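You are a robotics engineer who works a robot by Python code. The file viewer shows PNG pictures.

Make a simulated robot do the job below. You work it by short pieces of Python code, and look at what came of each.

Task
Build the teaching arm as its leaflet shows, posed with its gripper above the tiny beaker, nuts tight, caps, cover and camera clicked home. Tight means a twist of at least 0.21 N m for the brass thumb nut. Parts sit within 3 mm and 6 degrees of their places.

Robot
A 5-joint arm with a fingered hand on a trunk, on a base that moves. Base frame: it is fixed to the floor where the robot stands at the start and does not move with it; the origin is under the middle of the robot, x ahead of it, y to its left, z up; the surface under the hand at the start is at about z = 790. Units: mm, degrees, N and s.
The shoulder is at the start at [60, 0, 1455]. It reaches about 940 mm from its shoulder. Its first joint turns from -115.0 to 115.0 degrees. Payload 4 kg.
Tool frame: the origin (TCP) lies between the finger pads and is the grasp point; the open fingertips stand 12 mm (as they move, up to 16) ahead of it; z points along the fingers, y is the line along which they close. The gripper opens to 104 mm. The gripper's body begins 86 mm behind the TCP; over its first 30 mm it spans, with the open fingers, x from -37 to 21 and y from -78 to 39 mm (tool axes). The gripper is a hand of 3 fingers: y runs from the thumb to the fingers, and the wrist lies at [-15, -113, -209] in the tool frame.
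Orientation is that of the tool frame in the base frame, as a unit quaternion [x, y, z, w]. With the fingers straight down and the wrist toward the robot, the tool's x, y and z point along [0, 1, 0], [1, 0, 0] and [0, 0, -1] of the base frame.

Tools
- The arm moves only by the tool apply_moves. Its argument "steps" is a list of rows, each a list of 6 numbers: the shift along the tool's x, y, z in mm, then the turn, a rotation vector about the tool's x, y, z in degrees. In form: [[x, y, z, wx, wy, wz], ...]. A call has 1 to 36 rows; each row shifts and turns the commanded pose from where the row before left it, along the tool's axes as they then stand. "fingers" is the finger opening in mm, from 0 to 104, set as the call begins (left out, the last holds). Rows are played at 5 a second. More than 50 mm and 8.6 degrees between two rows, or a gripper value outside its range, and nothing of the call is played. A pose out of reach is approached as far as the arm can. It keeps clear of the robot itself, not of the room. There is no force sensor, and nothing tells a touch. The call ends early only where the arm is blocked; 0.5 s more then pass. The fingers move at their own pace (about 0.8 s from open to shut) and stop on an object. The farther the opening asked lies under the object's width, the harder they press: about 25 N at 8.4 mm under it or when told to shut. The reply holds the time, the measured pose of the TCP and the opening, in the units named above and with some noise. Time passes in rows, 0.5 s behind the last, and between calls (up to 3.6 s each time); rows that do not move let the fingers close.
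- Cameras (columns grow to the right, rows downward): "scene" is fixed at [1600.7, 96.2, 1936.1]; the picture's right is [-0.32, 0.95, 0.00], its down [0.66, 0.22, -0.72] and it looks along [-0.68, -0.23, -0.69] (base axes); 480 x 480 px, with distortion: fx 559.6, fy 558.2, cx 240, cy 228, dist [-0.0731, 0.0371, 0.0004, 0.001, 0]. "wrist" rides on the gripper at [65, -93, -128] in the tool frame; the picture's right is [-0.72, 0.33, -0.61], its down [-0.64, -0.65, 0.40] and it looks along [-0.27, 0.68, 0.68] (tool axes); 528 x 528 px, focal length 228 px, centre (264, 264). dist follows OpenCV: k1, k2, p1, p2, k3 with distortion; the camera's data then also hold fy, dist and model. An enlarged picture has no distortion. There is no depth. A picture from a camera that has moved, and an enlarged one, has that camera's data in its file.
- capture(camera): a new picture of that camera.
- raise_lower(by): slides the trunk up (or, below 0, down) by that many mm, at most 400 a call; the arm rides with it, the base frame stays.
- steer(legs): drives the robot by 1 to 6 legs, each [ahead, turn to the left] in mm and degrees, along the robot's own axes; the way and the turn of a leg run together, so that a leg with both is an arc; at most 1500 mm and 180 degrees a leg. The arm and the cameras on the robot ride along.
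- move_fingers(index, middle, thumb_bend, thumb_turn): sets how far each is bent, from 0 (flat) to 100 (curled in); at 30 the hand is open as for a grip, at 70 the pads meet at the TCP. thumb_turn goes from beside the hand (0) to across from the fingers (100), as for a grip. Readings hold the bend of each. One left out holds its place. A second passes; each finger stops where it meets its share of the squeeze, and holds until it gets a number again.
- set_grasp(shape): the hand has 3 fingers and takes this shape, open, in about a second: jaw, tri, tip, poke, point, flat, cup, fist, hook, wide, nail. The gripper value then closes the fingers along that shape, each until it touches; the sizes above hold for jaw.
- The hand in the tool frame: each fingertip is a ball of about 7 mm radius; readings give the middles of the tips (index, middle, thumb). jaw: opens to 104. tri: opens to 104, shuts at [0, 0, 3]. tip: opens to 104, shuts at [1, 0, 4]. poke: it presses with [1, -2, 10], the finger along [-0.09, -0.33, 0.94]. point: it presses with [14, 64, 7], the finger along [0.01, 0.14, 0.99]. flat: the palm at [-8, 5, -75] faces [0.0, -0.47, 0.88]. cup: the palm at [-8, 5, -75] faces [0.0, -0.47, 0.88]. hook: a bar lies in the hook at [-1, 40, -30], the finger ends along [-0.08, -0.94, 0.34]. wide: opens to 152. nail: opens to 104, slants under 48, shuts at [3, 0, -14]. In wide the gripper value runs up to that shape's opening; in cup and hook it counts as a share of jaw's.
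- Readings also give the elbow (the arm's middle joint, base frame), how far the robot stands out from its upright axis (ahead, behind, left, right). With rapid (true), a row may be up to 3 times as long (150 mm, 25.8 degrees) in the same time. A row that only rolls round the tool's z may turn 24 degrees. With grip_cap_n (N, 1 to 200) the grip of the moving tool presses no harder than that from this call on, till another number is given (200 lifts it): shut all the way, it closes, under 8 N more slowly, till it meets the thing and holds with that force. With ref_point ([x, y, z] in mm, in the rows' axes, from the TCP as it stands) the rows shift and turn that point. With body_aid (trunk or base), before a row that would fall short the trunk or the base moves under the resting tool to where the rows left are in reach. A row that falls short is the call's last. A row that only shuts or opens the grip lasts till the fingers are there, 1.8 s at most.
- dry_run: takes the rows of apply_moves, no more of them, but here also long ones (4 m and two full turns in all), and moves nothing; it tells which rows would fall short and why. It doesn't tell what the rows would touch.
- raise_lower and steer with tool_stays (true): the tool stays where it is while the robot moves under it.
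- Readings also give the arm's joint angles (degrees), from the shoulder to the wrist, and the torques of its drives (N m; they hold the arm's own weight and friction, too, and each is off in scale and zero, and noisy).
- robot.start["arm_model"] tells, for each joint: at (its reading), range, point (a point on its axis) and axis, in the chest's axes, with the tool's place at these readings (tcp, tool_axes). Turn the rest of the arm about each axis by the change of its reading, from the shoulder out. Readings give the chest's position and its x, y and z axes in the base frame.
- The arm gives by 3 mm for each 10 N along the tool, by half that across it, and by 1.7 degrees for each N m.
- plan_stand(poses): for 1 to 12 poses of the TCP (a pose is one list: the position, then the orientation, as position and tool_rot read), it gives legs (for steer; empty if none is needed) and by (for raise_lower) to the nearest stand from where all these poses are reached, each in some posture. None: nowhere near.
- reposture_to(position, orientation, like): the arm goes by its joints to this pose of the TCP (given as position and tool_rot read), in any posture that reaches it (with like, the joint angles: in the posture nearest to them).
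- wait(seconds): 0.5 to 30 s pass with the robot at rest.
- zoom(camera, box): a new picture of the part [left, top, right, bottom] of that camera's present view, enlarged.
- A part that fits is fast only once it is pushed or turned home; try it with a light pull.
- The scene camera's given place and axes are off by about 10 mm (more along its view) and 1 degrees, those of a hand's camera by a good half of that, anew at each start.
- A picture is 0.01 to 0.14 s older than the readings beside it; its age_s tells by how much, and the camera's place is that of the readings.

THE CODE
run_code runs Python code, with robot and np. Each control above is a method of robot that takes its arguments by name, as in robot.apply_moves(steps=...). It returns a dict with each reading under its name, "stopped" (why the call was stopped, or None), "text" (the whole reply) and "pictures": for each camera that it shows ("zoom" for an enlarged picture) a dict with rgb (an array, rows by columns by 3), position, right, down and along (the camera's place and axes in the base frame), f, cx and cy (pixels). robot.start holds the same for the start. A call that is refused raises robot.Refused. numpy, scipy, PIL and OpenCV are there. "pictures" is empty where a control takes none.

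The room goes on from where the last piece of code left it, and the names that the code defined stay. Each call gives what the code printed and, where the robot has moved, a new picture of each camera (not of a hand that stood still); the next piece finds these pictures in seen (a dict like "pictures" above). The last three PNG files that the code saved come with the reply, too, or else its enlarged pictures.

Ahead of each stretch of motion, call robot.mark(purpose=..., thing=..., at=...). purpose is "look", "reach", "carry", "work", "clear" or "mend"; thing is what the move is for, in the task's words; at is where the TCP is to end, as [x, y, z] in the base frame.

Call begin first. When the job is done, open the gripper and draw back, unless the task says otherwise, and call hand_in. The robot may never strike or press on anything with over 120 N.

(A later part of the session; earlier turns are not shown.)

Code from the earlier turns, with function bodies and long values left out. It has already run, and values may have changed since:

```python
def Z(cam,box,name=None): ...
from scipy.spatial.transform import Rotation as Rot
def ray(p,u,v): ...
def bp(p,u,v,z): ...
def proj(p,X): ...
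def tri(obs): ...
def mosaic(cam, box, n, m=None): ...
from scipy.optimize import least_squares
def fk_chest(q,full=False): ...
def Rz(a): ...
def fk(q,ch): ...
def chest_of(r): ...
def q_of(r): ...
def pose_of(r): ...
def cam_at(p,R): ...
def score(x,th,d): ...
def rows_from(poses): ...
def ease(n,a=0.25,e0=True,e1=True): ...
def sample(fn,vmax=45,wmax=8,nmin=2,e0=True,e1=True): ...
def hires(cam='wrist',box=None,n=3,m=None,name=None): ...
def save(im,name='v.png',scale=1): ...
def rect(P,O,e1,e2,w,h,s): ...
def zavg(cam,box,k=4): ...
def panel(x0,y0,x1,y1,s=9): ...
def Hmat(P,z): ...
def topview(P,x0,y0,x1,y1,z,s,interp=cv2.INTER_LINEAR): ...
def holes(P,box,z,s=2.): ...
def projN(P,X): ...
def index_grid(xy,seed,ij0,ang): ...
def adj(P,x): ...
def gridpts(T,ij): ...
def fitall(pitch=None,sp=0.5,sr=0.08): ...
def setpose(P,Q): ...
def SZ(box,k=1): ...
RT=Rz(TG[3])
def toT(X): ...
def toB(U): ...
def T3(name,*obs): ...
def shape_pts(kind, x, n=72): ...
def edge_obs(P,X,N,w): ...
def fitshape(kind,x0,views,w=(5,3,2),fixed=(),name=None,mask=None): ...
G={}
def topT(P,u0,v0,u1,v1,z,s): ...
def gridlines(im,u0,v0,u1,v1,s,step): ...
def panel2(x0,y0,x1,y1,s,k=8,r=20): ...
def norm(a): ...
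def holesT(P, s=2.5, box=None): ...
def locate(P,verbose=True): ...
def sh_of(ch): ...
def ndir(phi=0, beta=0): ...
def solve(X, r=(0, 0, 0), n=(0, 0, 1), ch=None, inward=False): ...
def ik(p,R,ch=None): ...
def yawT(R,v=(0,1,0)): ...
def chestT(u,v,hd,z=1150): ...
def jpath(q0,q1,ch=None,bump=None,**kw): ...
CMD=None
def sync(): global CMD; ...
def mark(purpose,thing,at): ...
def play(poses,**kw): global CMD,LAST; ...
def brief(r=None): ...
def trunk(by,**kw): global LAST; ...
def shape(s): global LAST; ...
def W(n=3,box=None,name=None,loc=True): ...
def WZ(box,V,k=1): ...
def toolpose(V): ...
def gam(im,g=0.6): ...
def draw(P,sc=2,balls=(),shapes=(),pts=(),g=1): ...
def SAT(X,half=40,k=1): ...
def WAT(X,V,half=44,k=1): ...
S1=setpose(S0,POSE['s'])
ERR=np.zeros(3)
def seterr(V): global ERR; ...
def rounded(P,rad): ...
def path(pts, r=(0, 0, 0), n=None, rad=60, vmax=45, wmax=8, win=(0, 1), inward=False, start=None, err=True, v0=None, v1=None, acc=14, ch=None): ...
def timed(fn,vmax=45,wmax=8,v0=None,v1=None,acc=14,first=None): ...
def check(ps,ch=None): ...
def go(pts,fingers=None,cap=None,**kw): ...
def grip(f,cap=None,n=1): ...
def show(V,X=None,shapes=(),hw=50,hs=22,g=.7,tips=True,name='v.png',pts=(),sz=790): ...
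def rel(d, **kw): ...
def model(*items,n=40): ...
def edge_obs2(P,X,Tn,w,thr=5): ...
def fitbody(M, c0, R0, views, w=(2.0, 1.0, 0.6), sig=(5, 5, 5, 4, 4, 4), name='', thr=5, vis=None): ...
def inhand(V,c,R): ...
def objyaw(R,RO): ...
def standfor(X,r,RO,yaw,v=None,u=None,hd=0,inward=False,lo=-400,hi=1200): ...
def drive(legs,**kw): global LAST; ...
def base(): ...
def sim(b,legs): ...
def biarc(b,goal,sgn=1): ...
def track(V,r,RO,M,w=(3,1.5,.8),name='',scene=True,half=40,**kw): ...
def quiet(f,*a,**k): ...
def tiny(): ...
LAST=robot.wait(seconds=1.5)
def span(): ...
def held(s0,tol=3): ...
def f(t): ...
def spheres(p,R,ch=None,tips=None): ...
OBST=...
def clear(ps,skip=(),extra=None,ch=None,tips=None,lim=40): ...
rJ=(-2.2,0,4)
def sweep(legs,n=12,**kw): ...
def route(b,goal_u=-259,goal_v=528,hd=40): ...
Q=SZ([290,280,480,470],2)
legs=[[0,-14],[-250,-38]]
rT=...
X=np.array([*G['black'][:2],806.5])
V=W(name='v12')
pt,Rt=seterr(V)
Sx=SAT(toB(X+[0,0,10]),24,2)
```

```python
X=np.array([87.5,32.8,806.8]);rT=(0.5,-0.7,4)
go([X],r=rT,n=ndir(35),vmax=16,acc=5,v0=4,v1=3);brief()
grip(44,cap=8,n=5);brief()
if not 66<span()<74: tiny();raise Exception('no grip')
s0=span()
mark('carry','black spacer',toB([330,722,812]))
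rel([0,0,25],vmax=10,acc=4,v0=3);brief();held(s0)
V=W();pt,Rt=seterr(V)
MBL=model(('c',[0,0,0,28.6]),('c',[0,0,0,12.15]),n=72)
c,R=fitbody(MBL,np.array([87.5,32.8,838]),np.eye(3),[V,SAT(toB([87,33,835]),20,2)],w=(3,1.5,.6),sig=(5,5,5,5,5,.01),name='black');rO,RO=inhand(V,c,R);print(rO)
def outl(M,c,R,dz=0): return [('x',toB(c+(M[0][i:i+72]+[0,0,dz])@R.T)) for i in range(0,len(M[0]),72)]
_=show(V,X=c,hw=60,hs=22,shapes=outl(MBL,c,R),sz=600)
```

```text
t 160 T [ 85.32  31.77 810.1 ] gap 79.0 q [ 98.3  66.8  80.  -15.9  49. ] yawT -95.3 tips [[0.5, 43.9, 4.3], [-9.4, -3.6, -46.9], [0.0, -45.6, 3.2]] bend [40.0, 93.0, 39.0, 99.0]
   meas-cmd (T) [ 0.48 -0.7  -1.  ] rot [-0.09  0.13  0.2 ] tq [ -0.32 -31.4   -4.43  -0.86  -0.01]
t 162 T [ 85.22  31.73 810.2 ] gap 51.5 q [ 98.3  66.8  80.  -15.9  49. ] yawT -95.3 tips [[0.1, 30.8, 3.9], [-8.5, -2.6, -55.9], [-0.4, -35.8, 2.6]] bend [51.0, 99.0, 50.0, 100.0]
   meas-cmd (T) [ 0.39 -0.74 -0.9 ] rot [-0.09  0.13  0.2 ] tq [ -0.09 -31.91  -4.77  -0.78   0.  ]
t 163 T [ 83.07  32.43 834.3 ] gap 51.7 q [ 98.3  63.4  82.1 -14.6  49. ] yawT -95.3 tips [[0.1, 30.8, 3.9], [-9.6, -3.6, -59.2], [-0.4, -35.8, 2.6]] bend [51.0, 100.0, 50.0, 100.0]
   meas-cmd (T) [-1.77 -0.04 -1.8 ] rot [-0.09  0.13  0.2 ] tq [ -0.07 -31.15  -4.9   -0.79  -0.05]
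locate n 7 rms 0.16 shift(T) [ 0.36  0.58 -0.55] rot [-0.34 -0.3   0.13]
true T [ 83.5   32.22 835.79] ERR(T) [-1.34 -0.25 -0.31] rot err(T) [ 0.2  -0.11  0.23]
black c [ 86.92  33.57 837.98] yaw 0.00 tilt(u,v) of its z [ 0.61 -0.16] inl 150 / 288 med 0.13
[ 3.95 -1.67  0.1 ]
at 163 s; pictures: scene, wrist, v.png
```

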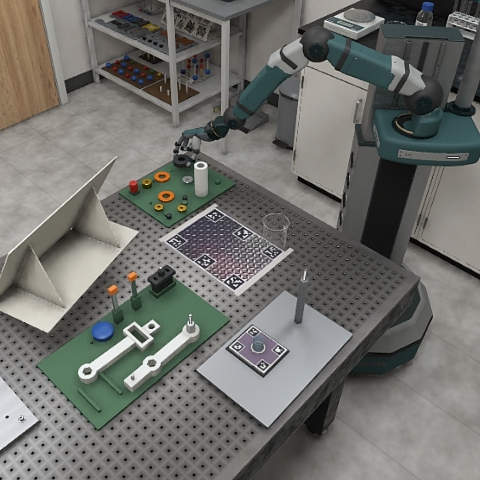

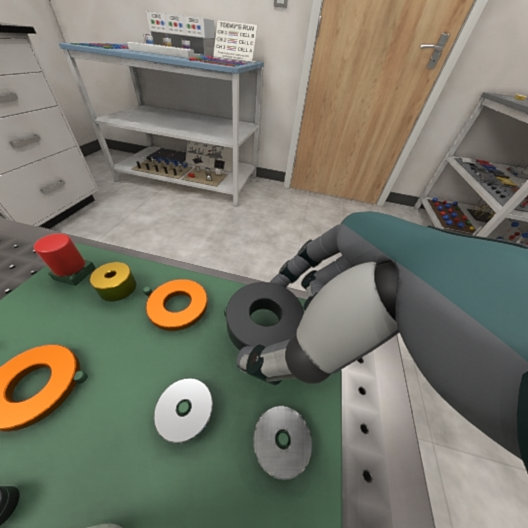

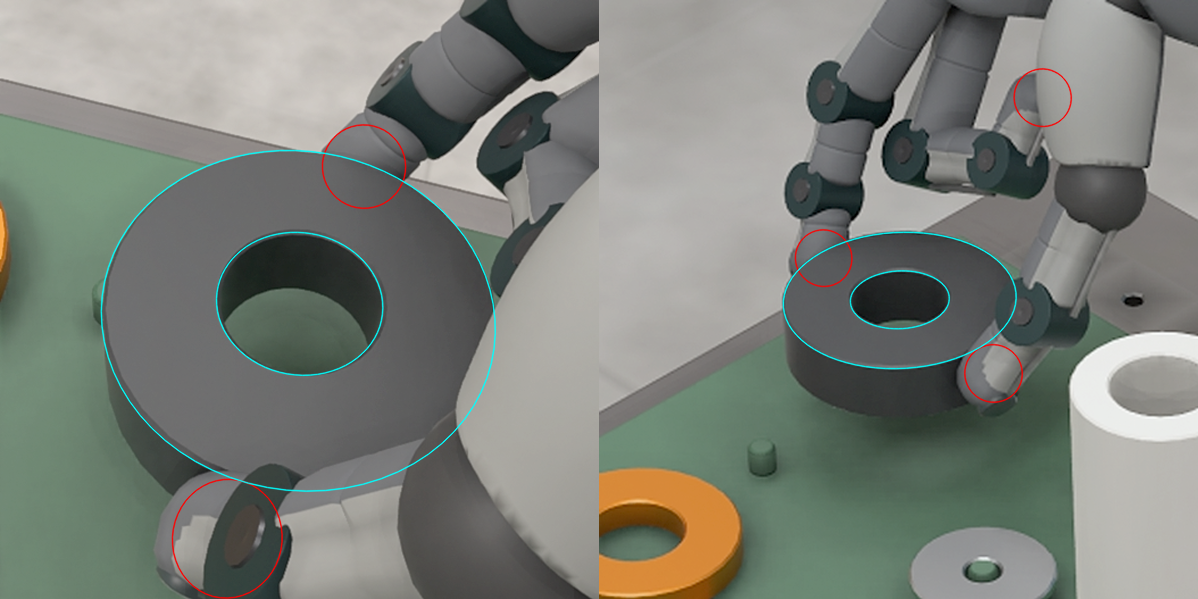

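```python
PO=np.array([330.2,722.25]);nO=-RO[:,2]
mark('carry','black spacer',toB([*PO,812]))
ps=path([[c[0],c[1]+20,985],[230,430,1045],[*PO,1048],[*PO,1026]],r=rO,n=nO,rad=90,vmax=42,acc=8,v1=3);check(ps);clear(ps,extra=[[*(rO+nO*8),30]])
play(ps);held(s0)
go([[*PO,984]],r=rO,n=nO,vmax=14,acc=5,v0=4,v1=3);brief();held(s0)
V=W(name='v13');pt,Rt=seterr(V)
c,R,rO,RO=track(V,rO,RO,MBL,sig=(3,3,3,4,4,.01),half=20,w=(2,1,.5))
POST=[('c',[*PO,990.8,3.4]),('h',[*PO,959.7,8.5,1.06]),('h',[*PO,957.2,9.65,1.06])]
_=show(V,X=c-[0,0,10],hw=60,hs=22,shapes=outl(MBL,c,R)+POST,sz=750,tips=False)
```

```text
rows 27 q range [ 35.35  22.06  82.07 -14.57  49.32] [ 98.29  63.36 118.16  -4.07  50.16] ok
clear {'post': (28, 27, 35), 'stud': (-3, 27, 35)}
t 170 T [329.38 717.86 979.5 ] gap 50.9 q [ 35.3  38.2 102.9 -10.4  50.1] yawT -33.0 tips [[0.1, 30.8, 3.9], [-9.6, -3.6, -59.2], [-0.3, -35.6, 2.3]] bend [51.0, 100.0, 49.0, 100.0]
   meas-cmd (T) [-1.78 -1.   -2.58] rot [-0.14  0.24  0.13] tq [  0.39 -25.85  -5.41  -0.88  -0.06]
locate n 83 rms 0.20 shift(T) [-1.7  -2.28 -0.7 ] rot [-0.01 -0.12  0.06]
true T [327.42 716.16 980.47] ERR(T) [-3.73 -2.7  -1.61] rot err(T) [0.01 0.04 0.15]
 c [328.75 719.68 982.08] yaw 62.30 tilt(u,v) of its z [ 0.22 -0.07] inl 159 / 288 med 0.19
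   in hand [ 3.92 -0.8   0.84] up [ 33.49   0.07 -46.49] moved [-0.03  0.86  0.75]
at 170 s; pictures: scene, wrist, v.png
```

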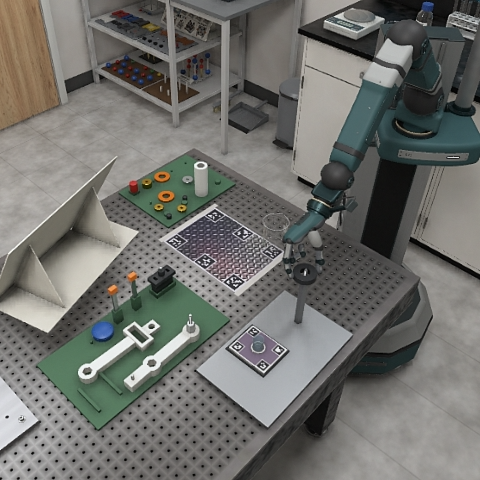

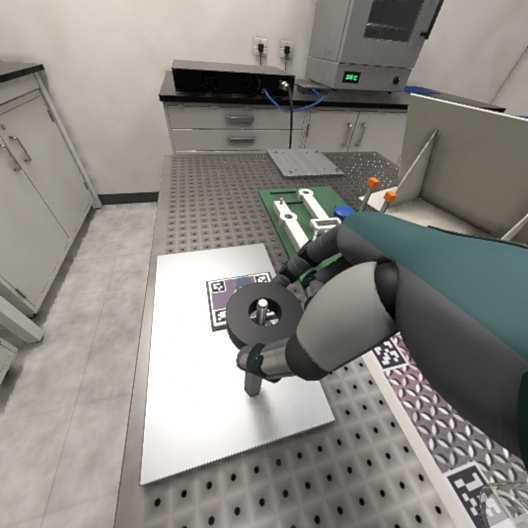

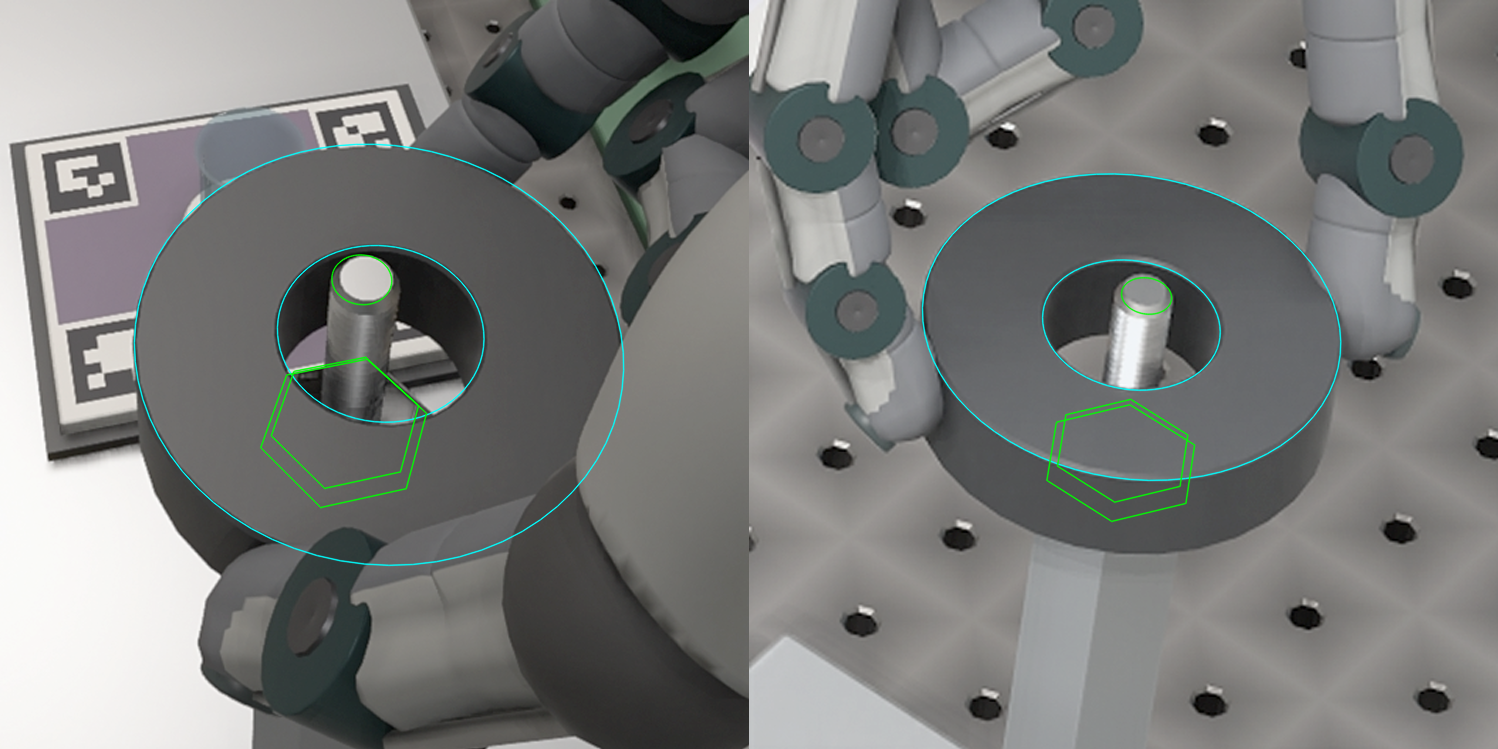

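```python
PO=np.array([330.25,722.0]);nO=-RO[:,2]
go([[*PO,980],[*PO,935]],r=rO,n=nO,vmax=9,acc=3,rad=2,v0=2.5,v1=5);brief();held(s0)
V=W();pt,Rt=seterr(V)
c,R,rO,RO=track(V,rO,RO,MBL,sig=(3,3,3,4,4,.01),half=20,w=(2,1,.5))
_=show(V,X=c+[0,0,10],hw=70,hs=30,shapes=outl(MBL,c,R),sz=500,tips=False)
```

```text
t 173 T [331.52 721.73 934.5 ] gap 50.9 q [ 35.1  44.2 101.7 -15.3  50.2] yawT -32.9 tips [[0.1, 30.8, 3.9], [-9.6, -3.6, -59.2], [-0.3, -35.6, 2.3]] bend [51.0, 100.0, 49.0, 100.0]
   meas-cmd (T) [-1.15  0.55 -0.5 ] rot [-0.    0.49 -0.08] tq [ -0.2  -28.44  -4.79  -0.97   0.  ]
locate n 71 rms 0.25 shift(T) [-2.81 -1.51 -1.31] rot [-0.04 -0.09  0.05]
true T [329.4  718.84 933.61] ERR(T) [-3.27 -2.34 -1.4 ] rot err(T) [0.15 0.23 0.02]
 c [330.3  722.51 935.16] yaw 62.42 tilt(u,v) of its z [0.55 0.25] inl 123 / 288 med 0.14
   in hand [ 3.8  -1.24  0.83] up [ 33.91   0.13 -46.19] moved [-0.12 -0.44 -0.01]
at 173 s; pictures: scene, wrist, v.png
```

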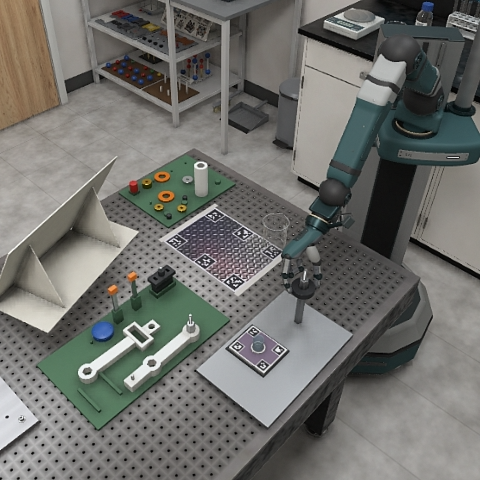

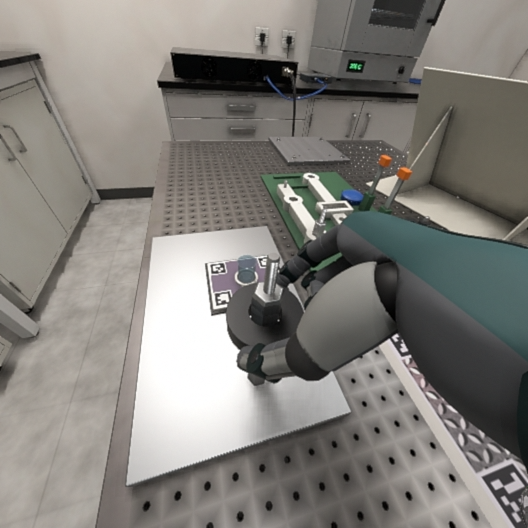

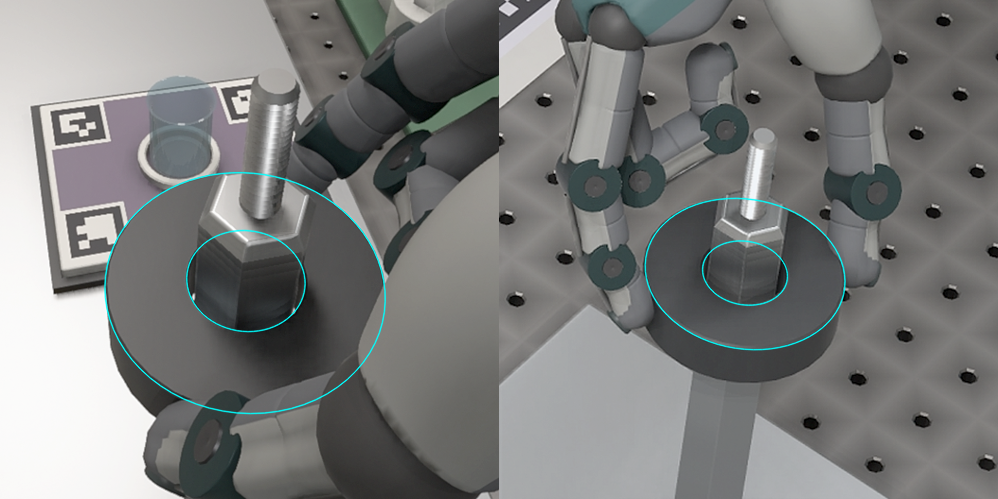

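```python
ps=path([[*PO,820.0]],r=rO,n=nO,vmax=16,acc=4,v0=4,v1=2.5);clear(ps,skip=('post','stud'));play(ps);brief()
V=W();pt,Rt=seterr(V)
c,R,rO,RO=track(V,rO,RO,MBL,sig=(3,3,3,4,4,.01),half=20,w=(2,1,.5))
_=show(V,X=c+[0,0,10],hw=70,hs=30,shapes=outl(MBL,c,R),sz=500,tips=False)
```

```text
clear {}
t 176 T [329.16 720.38 819.5 ] gap 50.9 q [ 35.2  60.   95.9 -25.6  49.9] yawT -32.8 tips [[0.1, 30.8, 3.9], [-9.6, -3.6, -59.2], [-0.3, -35.6, 2.3]] bend [51.0, 100.0, 49.0, 100.0]
   meas-cmd (T) [-3.46 -0.28 -0.35] rot [-0.21  0.13  0.08] tq [  0.38 -28.08  -3.82  -0.71  -0.07]
locate n 19 rms 0.73 shift(T) [-2.1  -3.71  0.82] rot [-0.26 -0.23  0.16]
true T [328.56 717.51 819.05] ERR(T) [-4.06 -3.16 -0.8 ] rot err(T) [0.3  0.09 0.13]
 c [329.73 721.38 820.55] yaw 62.49 tilt(u,v) of its z [0.22 0.37] inl 138 / 288 med 0.08
   in hand [ 4.04 -1.12  1.08] up [ 34.    -0.18 -46.13] moved [0.23 0.13 0.24]
at 176 s; pictures: scene, wrist, v.png
```

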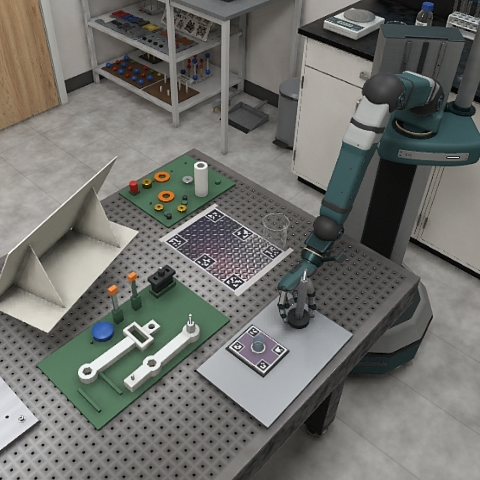

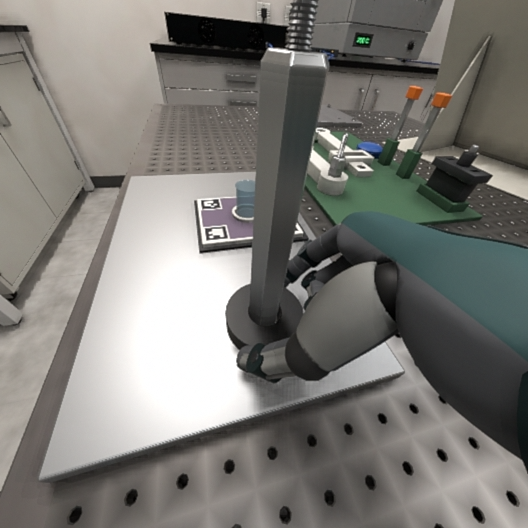

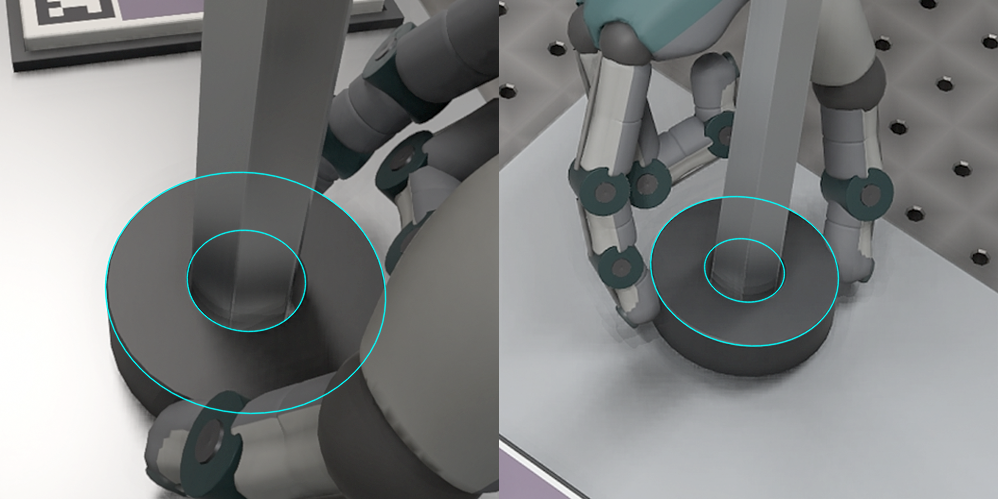

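```python
mark('clear','black spacer',toB([290,660,900]))
grip(74,n=2)
TB=np.array([*G['tube'][:2],906.9]);X0=toT(CMD[0]+CMD[1]@rT+ERR)
ps=path([X0+[-4,-7,22],X0+[-40,-62,100],[200,450,990],TB+[5,20,85],TB+[0,0,45]],r=rT,n=(0,0,1),rad=70,vmax=42,acc=8,v0=4,win=(0.15,0.9));check(ps);clear(ps)
play(ps);mark('reach','white tube',toB(TB));shape('jaw');brief()
V=W();pt,Rt=seterr(V)
Sx=SAT(toB(TB),16,2);print(fitshape('c',G['tube'],[V,Sx],w=(4,2)))
_=show(V,X=TB+[0,0,10],hw=80,hs=30,shapes=[('c',G['tube'])],sz=500)
```

```text
rows 22 q range [ 35.21  25.43  92.48 -25.32   0.  ] [ 85.66  59.97 118.32  11.35  50.07] ok
clear {'post': (20, 0, 11), 'stud': (27, 0, 11)}
t 182 T [135.71 176.47 954.9 ] gap 93.2 q [85.6 41.  92.6  9.5  0. ] yawT -45.5 tips [[5.9, 57.3, 2.9], [-11.3, 53.4, 4.5], [0.4, -58.8, 2.1]] bend [32.0, 35.0, 34.0, 99.0]
   meas-cmd (T) [-1.28  0.7  -1.8 ] rot [0.19 0.13 0.07] tq [ -0.01 -27.96  -5.36  -0.64  -0.03]
locate n 127 rms 0.33 shift(T) [-0.41  0.57 -0.82] rot [ 0.01 -0.02 -0.01]
true T [136.15 176.53 955.71] ERR(T) [-0.84  0.77 -1.  ] rot err(T) [0.14 0.02 0.1 ]
[132.69 173.69 906.92  20.89]
at 188 s; pictures: scene, wrist, v.png
```

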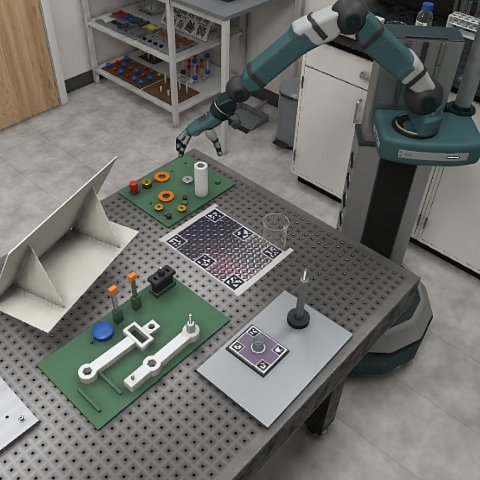

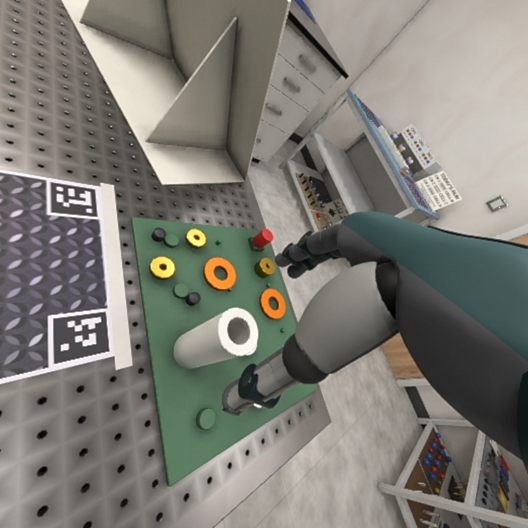

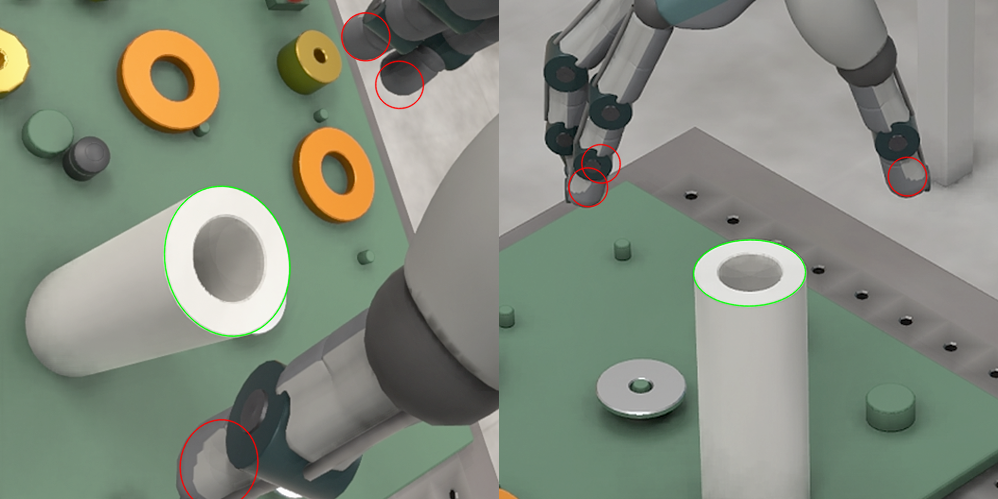

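```python
TB=np.array([132.75,173.6,906.9])
go([TB+[0,0,-9]],r=rJ,n=(0,0,1),vmax=12,acc=3,v0=3,v1=3,fingers=62);brief()
grip(30,cap=10,n=4);brief()
if not 48<span()<58: tiny();raise Exception('no grip')
s0=span()
mark('carry','white tube',toB([*PO,925]))
rel([0,0,30],vmax=10,acc=4,v0=3);brief();held(s0)
V=W();pt,Rt=seterr(V)
def cylinder(r,z0,z1,P,c,R,n=30):
    # the two outline edges of a cylinder as seen from camera P (body axes)
    o=R.T@(toT(P['position'])-c);d=np.hypot(o[0],o[1]);a=np.arctan2(o[1],o[0]);b=np.arccos(r/d)
    X=[[r*np.cos(a+s*b),r*np.sin(a+s*b),z] for s in(1,-1) for z in np.linspace(z0,z1,n)]
    return np.array(X),np.tile([0,0,1.],(2*n,1))
def fitbody2(Mf,c0,R0,views,w=(2.0,1.0,0.6),sig=(5,5,5,4,4,.01),name='',thr=5):
    # like fitbody, with a model that depends on the view: Mf(P,c,R)
    x=np.zeros(6);sig=np.array(sig,float)
    def tf(x): return c0+x[:3],Rot.from_rotvec(np.radians(x[3:])).as_matrix()@R0
    for ww in w:
        c,R=tf(x);E=[]
        for P in views:
            X,Tn=Mf(P,c,R);sc=P['f']/((toB(c)-P['position'])@P['along'])
            e,n,ok=edge_obs2(P,toB(c+X@R.T),Tn@R.T@RT.T,max(2,np.round(ww*sc)),thr);E.append((X,e,n,ok,sc))
        def f(x):
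            c,R=tf(x)
            return np.concatenate([(((projN(P,toB(c+X@R.T))-e)*n).sum(1))[ok]/sc/0.15 for P,(X,e,n,ok,sc) in zip(views,E)]+[x/sig])
        o=least_squares(f,x,loss='cauchy');x=o.x
    c,R=tf(x);r=np.abs(o.fun[:-6])*0.15
    print(name,'c',c,'yaw %.2f'%np.degrees(np.arctan2(R[1,0],R[0,0])),'tilt(u,v)',np.degrees(R[:2,2]),'inl',int((r<0.25).sum()),'/',len(r),'med %.2f'%np.median(r))
    return c,R
def cat(*Ms): return np.vstack([m[0] for m in Ms]),np.vstack([m[1] for m in Ms])
MTU=model(('c',[0,0,0,20.85]),('c',[0,0,0,11.95]),n=72)
MfT=lambda P,c,R:cat(MTU,cylinder(20.9,-8,-105,P,c,R))
c,R=fitbody2(MfT,TB+[0,0,29],np.eye(3),[V,SAT(toB(TB-[0,0,20]),30,2)],w=(3,1.5,.6),name='tube');rO,RO=inhand(V,c,R);print(rO,RO[:,2]*57.3)
_=show(V,X=c-[0,0,45],hw=80,hs=34,shapes=outl(MTU,c,R)+outl(MTU,c,R,-110)[:1],sz=600)
```

```text
t 192 T [134.66 174.6  902.  ] gap 60.9 q [85.8 47.  92.   4.2 -0.1] yawT -45.6 tips [[5.4, 37.7, 4.1], [-11.4, 37.8, 3.5], [0.0, -37.4, 2.6]] bend [46.0, 46.0, 47.0, 100.0]
   meas-cmd (T) [-0.51  0.23 -0.9 ] rot [0.13 0.22 0.15] tq [  0.   -29.41  -5.15  -0.64  -0.03]
t 194 T [134.66 174.6  902.1 ] gap 36.5 q [85.8 47.  92.   4.2 -0.1] yawT -45.6 tips [[5.8, 23.9, 3.6], [-10.5, 24.3, 2.5], [0.8, -26.4, 2.6]] bend [57.0, 57.0, 56.0, 100.0]
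   meas-cmd (T) [-0.51  0.23 -0.8 ] rot [0.13 0.22 0.15] tq [ -0.41 -29.14  -5.52  -0.59  -0.02]
t 195 T [135.12 174.8  932.  ] gap 36.4 q [85.8 43.6 92.3  7.2 -0.1] yawT -45.6 tips [[5.8, 23.9, 3.6], [-10.5, 24.3, 2.5], [0.8, -26.4, 2.6]] bend [57.0, 57.0, 56.0, 100.0]
   meas-cmd (T) [-0.05  0.43 -0.9 ] rot [0.13 0.22 0.15] tq [ -0.31 -29.32  -5.3   -0.61   0.02]
locate n 117 rms 0.52 shift(T) [ 0.21  0.87 -0.35] rot [-0.01 -0.1  -0.05]
true T [135.49 174.17 932.96] ERR(T) [ 0.32 -0.19  0.07] rot err(T) [0.08 0.09 0.23]
tube c [134.12 172.4  937.13] yaw 0.00 tilt(u,v) [ 0.   -0.59] inl 335 / 363 med 0.09
[-2.22  0.3  -4.17] [ -0.42   0.31 -57.3 ]
at 195 s; pictures: scene, wrist, v.png
```

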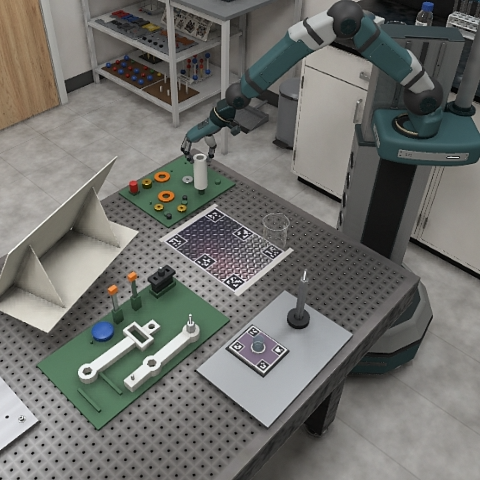

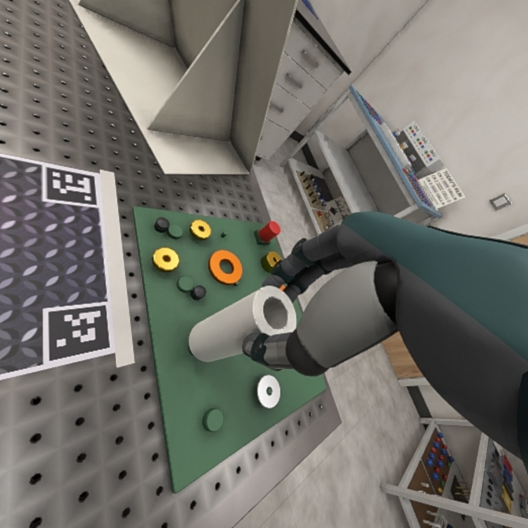

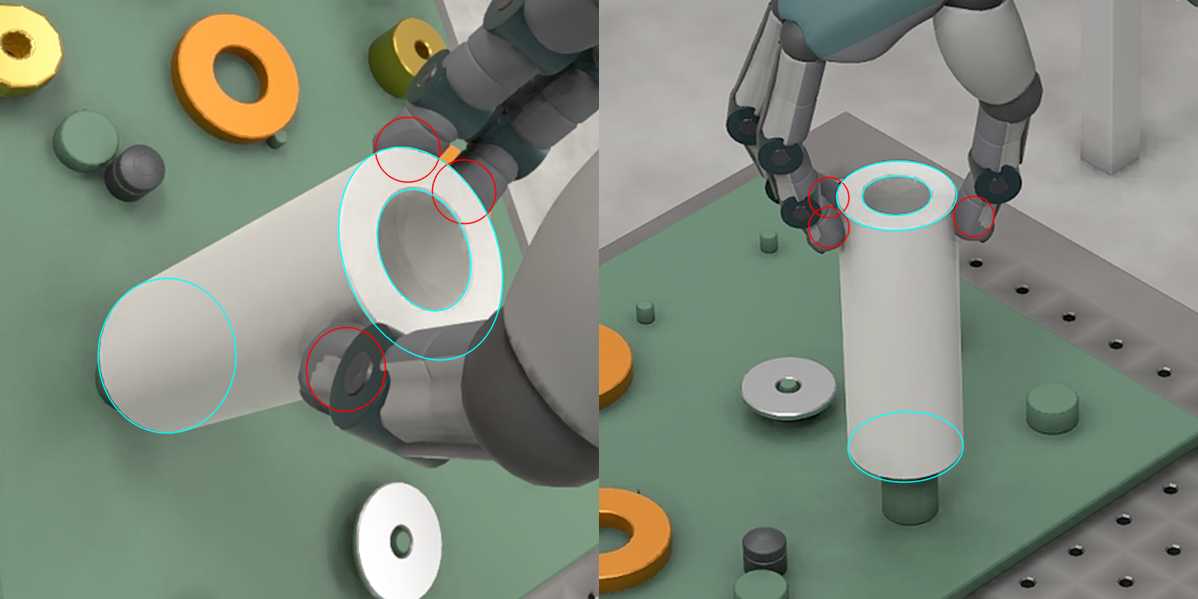

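```python
nO=-RO[:,2];rbot=rO+nO*109.5;ERR=np.array([-2.5,-1.8,-1.0])@RT.T
X0=toT(CMD[0]+CMD[1]@rbot+ERR)
ps=path([X0+[0,0,110],[220,420,1030],[*PO,1035],[*PO,1010]],r=rbot,n=nO,rad=60,vmax=40,acc=6,v0=4,v1=3);check(ps);clear(ps,extra=[[*(rO+nO*k),21] for k in (30,60,90)])
play(ps);held(s0)
go([[*PO,968]],r=rbot,n=nO,vmax=12,acc=4,v0=4,v1=3);brief();held(s0)
V=W(name='v14');pt,Rt=seterr(V)
def track2(V,r,RO,Mf,w=(2,1,.5),name='',half=24,look=0,**kw):
    pt,Rt=toolpose(V);c=toT(pt+Rt@r);R=RT.T@Rt@RO
    c,R=fitbody2(Mf,c,R,[V,SAT(toB(c+[0,0,look]),half,2)],w=w,name=name,**kw);r2,R2=inhand(V,c,R);print('   in hand',r2,'up',R2[:,2]*57.3,'moved',r2-r);return c,R,r2,R2
c,R,rO,RO=track2(V,rO,RO,MfT,half=36,look=-50,w=(3,1.5,.6));print('bottom',c-R[:,2]*109.5)
POST=[('c',[*PO,990.8,3.4]),('h',[*PO,959.7,8.5,1.06]),('h',[*PO,957.2,9.65,1.06]),('h',[*PO,900,9.65,1.06])]
_=show(V,X=c-[0,0,80],hw=80,hs=40,shapes=outl(MTU,c,R)+outl(MTU,c,R,-109.5)[:1]+POST,sz=650,tips=False)
```

```text
rows 26 q range [32.84 17.34 79.58  6.92 -0.7 ] [85.85 43.42 99.13 33.05  0.  ] ok
clear {'stud': (18, 26, 37), 'tube': (-40, 0, 37)}
t 203 T [ 330.67  727.46 1072.1 ] gap 35.5 q [32.8 33.8 83.8 25.4 -0.5] yawT 7.9 tips [[5.5, 23.9, 4.2], [-10.5, 24.3, 2.5], [0.8, -26.4, 2.6]] bend [57.0, 57.0, 56.0, 100.0]
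   meas-cmd (T) [-1.51  1.53 -2.22] rot [0.01 0.17 0.09] tq [ -0.46 -27.92  -6.32  -0.73   0.05]
locate n 141 rms 0.22 shift(T) [-2.93 -0.94 -1.4 ] rot [-0.    0.09  0.  ]
true T [ 328.6   724.65 1071.79] ERR(T) [-3.57 -1.28 -2.53] rot err(T) [0.14 0.15 0.04]
 c [ 329.17  722.3  1075.75] yaw 53.36 tilt(u,v) [0.24 0.56] inl 248 / 295 med 0.11
   in hand [-2.42  0.26 -3.94] up [  0.26   0.49 -57.3 ] moved [-0.2  -0.05  0.22]
bottom [328.71 721.24 966.25]
at 203 s; pictures: scene, wrist, v.png
```

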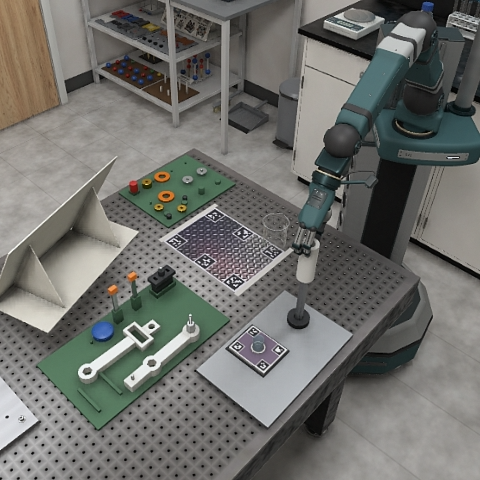

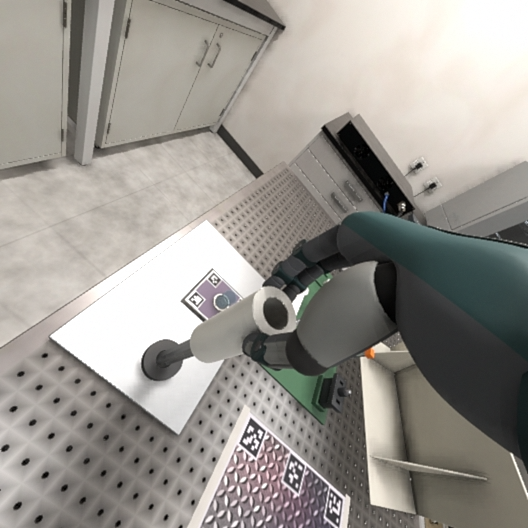

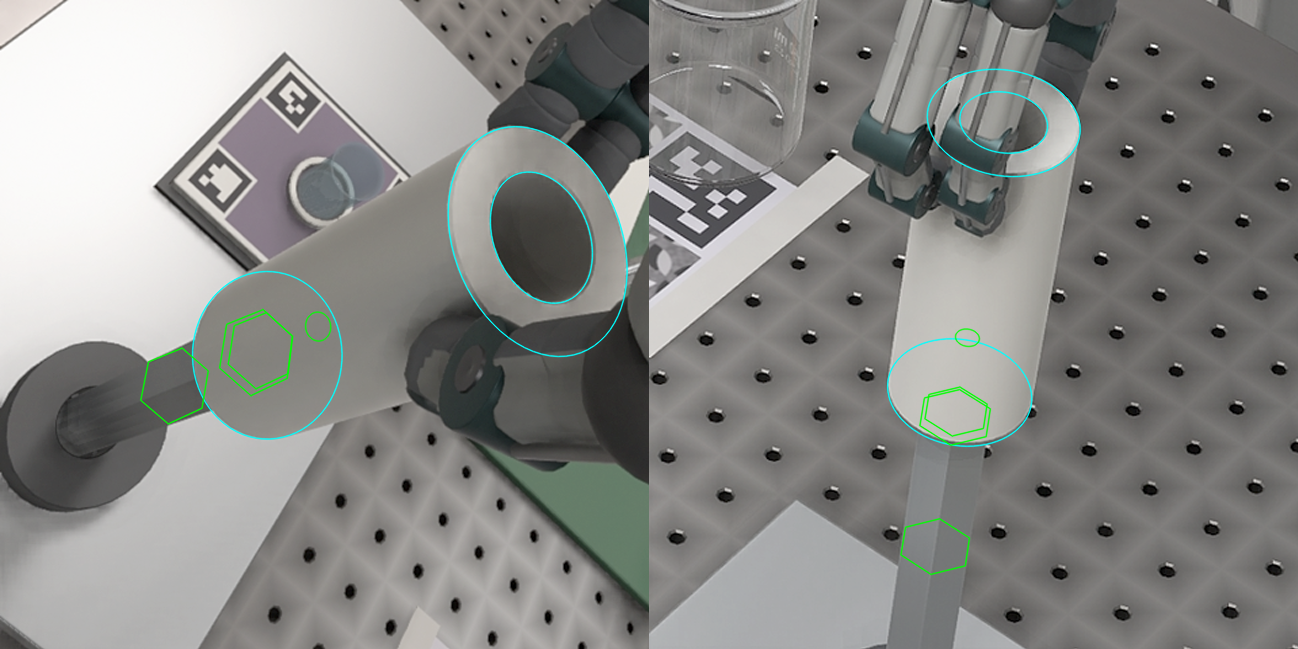

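```python
OBST.pop('tube',None)
nO=-RO[:,2];rbot=rO+nO*109.5
go([[*PO,964],[*PO,935]],r=rbot,n=nO,vmax=7,acc=3,rad=2,v0=2.5,v1=5);brief();held(s0)
V=W();pt,Rt=seterr(V);r_=rO.copy()
c,R,rO,RO=track2(V,rO,RO,MfT,half=36,look=-50,w=(3,1.5,.6));print('bottom',c-R[:,2]*109.5)
if np.linalg.norm(rO-r_)<1.2 and abs((c-R[:,2]*109.5)[2]-935)<2.5:
    nO=-RO[:,2];rbot=rO+nO*109.5
    go([[*PO,820.5]],r=rbot,n=nO,vmax=15,acc=4,v0=4,v1=2.5);brief()
    V=W();pt,Rt=seterr(V)
    c,R,rO,RO=track2(V,rO,RO,MfT,half=36,look=-50,w=(3,1.5,.6));print('bottom',c-R[:,2]*109.5)
_=show(V,X=c-[0,0,20],hw=100,hs=46,shapes=outl(MTU,c,R),sz=600,tips=False)
```

```text
t 204 T [ 332.26  726.3  1041.1 ] gap 35.1 q [32.9 36.1 85.4 21.1 -0.1] yawT 7.1 tips [[5.5, 23.9, 4.2], [-10.5, 24.3, 2.5], [0.8, -26.4, 2.6]] bend [57.0, 57.0, 56.0, 100.0]
   meas-cmd (T) [-1.06  0.62 -2.  ] rot [-0.23  0.14  0.35] tq [  0.16 -28.8   -5.82  -0.84  -0.01]
locate n 124 rms 0.32 shift(T) [-2.33 -1.53 -0.65] rot [ 0.   -0.04 -0.01]
true T [ 330.75  723.72 1040.73] ERR(T) [-2.56 -1.96 -2.37] rot err(T) [-0.22 -0.04  0.51]
 c [ 331.4   721.3  1044.61] yaw 52.85 tilt(u,v) [ 0.44 -0.4 ] inl 239 / 289 med 0.11
   in hand [-2.47  0.37 -3.88] up [ -0.43   0.88 -57.3 ] moved [-0.06  0.11  0.07]
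bottom [330.56 722.07 935.1 ]
t 208 T [330.86 726.78 927.  ] gap 35.1 q [32.7 46.3 88.3  7.6 -0.6] yawT 7.7 tips [[5.5, 23.9, 4.2], [-10.5, 24.3, 2.5], [0.9, -26.1, 2.6]] bend [57.0, 57.0, 56.0, 100.0]
   meas-cmd (T) [-1.32  0.44 -1.48] rot [ 0.01  0.18 -0.1 ] tq [ -0.22 -28.72  -5.43  -0.78   0.06]
locate n 70 rms 0.37 shift(T) [-3.17 -1.17  0.16] rot [ 0.03  0.05 -0.03]
true T [329.13 724.71 927.23] ERR(T) [-3.04 -1.63 -1.25] rot err(T) [0.06 0.06 0.05]
 c [329.47 722.35 931.09] yaw 53.41 tilt(u,v) [-0.34  0.28] inl 193 / 260 med 0.10
   in hand [-2.4   0.07 -3.84] up [ -0.04   0.53 -57.31] moved [ 0.07 -0.3   0.04]
bottom [330.11 721.82 821.58]
at 208 s; pictures: scene, wrist, v.png
```

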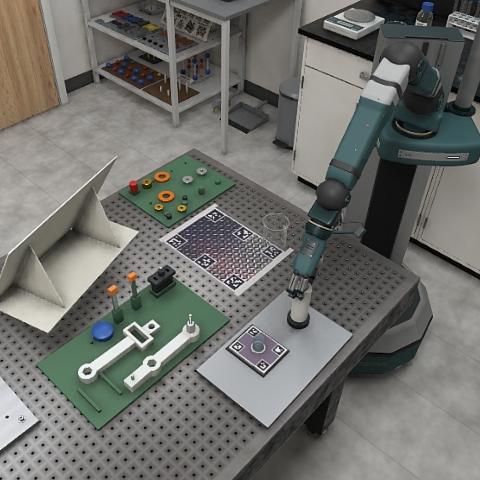

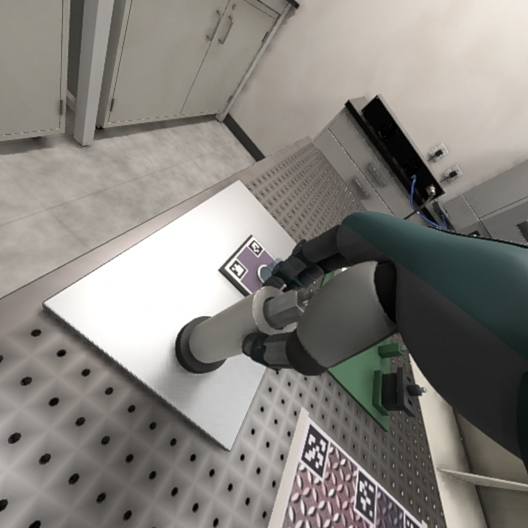

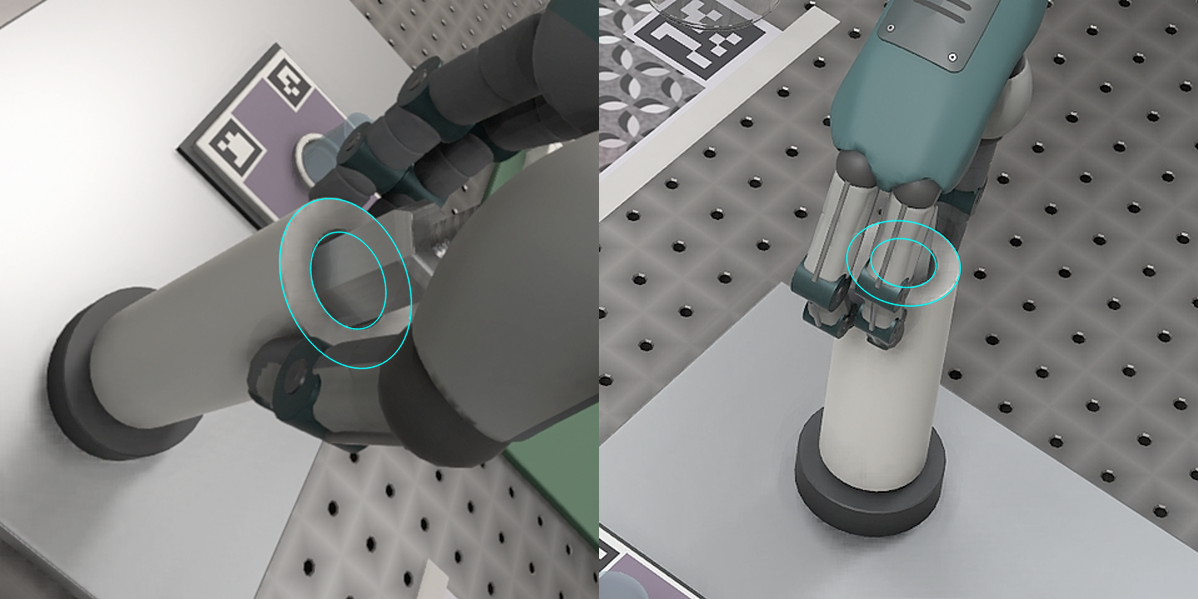

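```python
mark('clear','white tube',toB([*PO,1020]))
grip(62,n=2)
OBST['tube']=(*PO,803,930,21)
OB=np.array([*G['orangeB'][:2],805.0]);X0=toT(CMD[0]+CMD[1]@rJ+ERR)
ps=path([X0+[0,0,100],X0+[-30,-120,110],OB+[0,40,130],OB+[0,0,40]],r=rJ,n=(0,0,1),rad=70,vmax=42,acc=8,v0=4);check(ps);clear(ps)
mark('reach','orange ring',toB(OB))
play(ps);brief()
V=W();pt,Rt=seterr(V)
Sx=SAT(toB(OB),16,2);G['orangeB']=fitshape('c',G['orangeB'],[V,Sx],w=(4,2),name='ring')
for t in LAST['fingertips']: print(toT(pt+Rt@np.array(t))-OB)
_=show(V,X=OB+[0,0,20],hw=70,hs=26,shapes=[('c',G['orangeB'])],sz=500)
```

```text
rows 25 q range [32.82 30.89 54.14  7.5  -0.69] [83.82 70.37 97.03 18.48  0.  ] ok
clear {'post': (18, 3, 11), 'stud': (9, 0, 1), 'tube': (8, 0, 11)}
t 214 T [231.76 113.86 848.3 ] gap 61.9 q [83.8 70.8 53.3 19.1  0. ] yawT -43.8 tips [[6.5, 37.9, 3.8], [-11.1, 37.9, 3.9], [-0.3, -38.6, 3.1]] bend [46.0, 46.0, 46.0, 99.0]
   meas-cmd (T) [-0.23  0.17 -1.95] rot [ 0.19  0.13 -0.02] tq [ -0.08 -34.63  -5.81  -0.64   0.02]
locate n 62 rms 0.46 shift(T) [-0.42  0.18  0.27] rot [-0.09  0.03 -0.12]
true T [231.83 113.35 849.71] ERR(T) [-0.15 -0.33 -0.54] rot err(T) [0.21 0.18 0.11]
ring [227.43 110.46 805.25  25.81] n 116 med 0.24
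[ 36.32 -18.54  40.73]
[ 24.17 -31.28  40.62]
[-23.74  29.32  41.79]
at 214 s; pictures: scene, wrist, v.png
```

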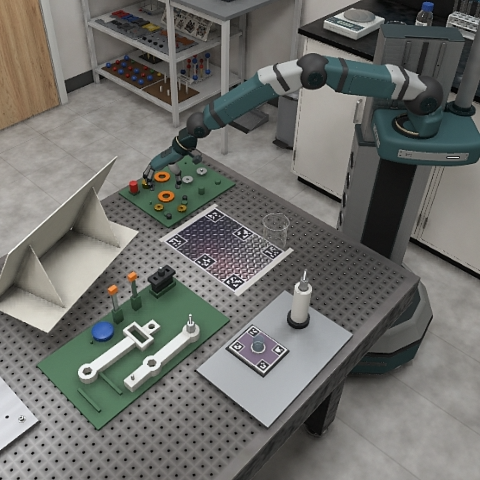

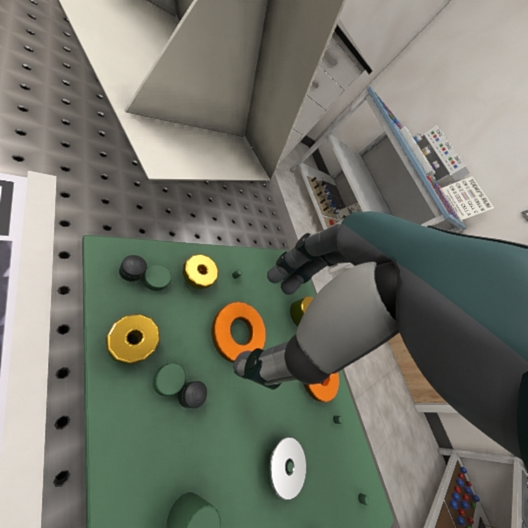

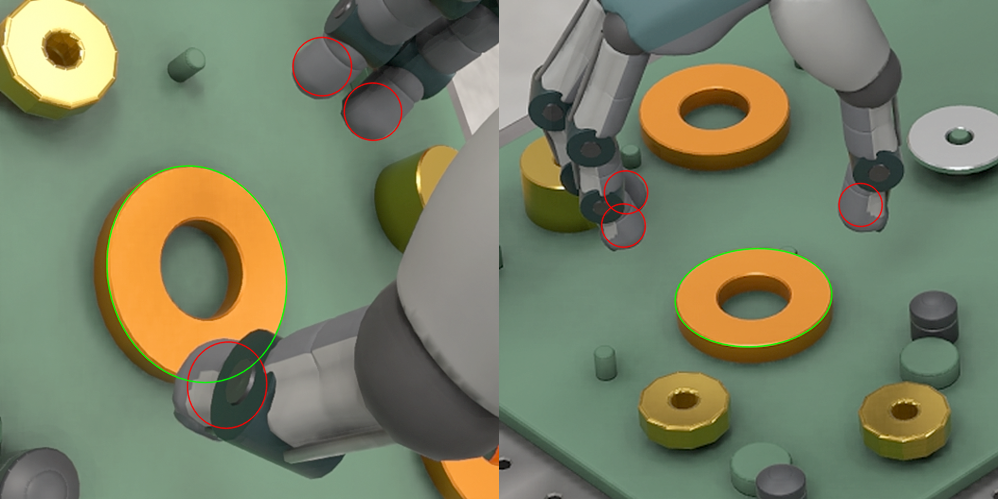

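```python
go([[OB[0],OB[1],804.6]],r=rJ,n=(0,0,1),vmax=14,acc=4,v0=4,v1=2.5);brief()
grip(40,cap=5,n=5);brief()
if not 57<span()<67: tiny();raise Exception('no grip')
s0=span()
mark('carry','orange ring',toB([*PO,940]))
rel([0,0,28],vmax=9,acc=3,v0=2.5);brief();held(s0)
V=W();pt,Rt=seterr(V)
MOR=model(('c',[0,0,0,25.4]),('c',[0,0,0,12.2]),n=72);MfO=lambda P,c,R:MOR
c,R=fitbody2(MfO,OB+[0,0,27],np.eye(3),[V,SAT(toB(OB+[0,0,27]),16,2)],w=(4,2,1,.6),name='ring');rO,RO=inhand(V,c,R);print(rO,RO[:,2]*57.3)
_=show(V,X=c,hw=55,hs=20,shapes=outl(MOR,c,R),sz=550)
```

```text
t 216 T [229.02 111.37 809.1 ] gap 61.9 q [84.  75.6 50.7 16.8 -0.2] yawT -43.7 tips [[6.5, 37.9, 3.8], [-11.1, 37.9, 3.9], [-0.3, -38.6, 3.1]] bend [46.0, 46.0, 46.0, 99.0]
   meas-cmd (T) [-0.08 -1.01 -0.04] rot [0.03 0.16 0.3 ] tq [ -0.09 -30.51  -4.72  -0.33  -0.02]
t 217 T [229.23 111.13 809.2 ] gap 46.0 q [84.  75.6 50.7 16.7 -0.2] yawT -43.7 tips [[6.2, 29.2, 4.7], [-11.9, 30.5, 3.6], [0.1, -31.4, 3.0]] bend [53.0, 52.0, 52.0, 100.0]
   meas-cmd (T) [ 0.13 -1.25  0.06] rot [-0.07  0.09  0.3 ] tq [  0.69 -30.72  -4.46  -0.47  -0.1 ]
t 219 T [228.63 111.52 834.8 ] gap 45.4 q [84.  72.2 53.2 17.7 -0.2] yawT -43.7 tips [[6.2, 29.2, 4.7], [-11.9, 30.5, 3.6], [0.0, -30.4, 3.1]] bend [53.0, 52.0, 52.0, 100.0]
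   meas-cmd (T) [-0.47 -0.86 -2.34] rot [-0.07  0.09  0.31] tq [ -0.5  -33.98  -6.54  -0.54   0.02]
locate n 59 rms 0.47 shift(T) [ 0.01  0.2  -0.01] rot [-0.1   0.01 -0.15]
true T [229.39 112.15 836.43] ERR(T) [ 0.28 -0.23 -0.71] rot err(T) [-0.08  0.05  0.26]
ring c [228.93 109.37 830.94] yaw -0.01 tilt(u,v) [-1.32 -1.23] inl 131 / 243 med 0.21
[-2.32  1.59  5.5 ] [ -1.89  -0.08 -57.27]
at 219 s; pictures: scene, wrist, v.png
```

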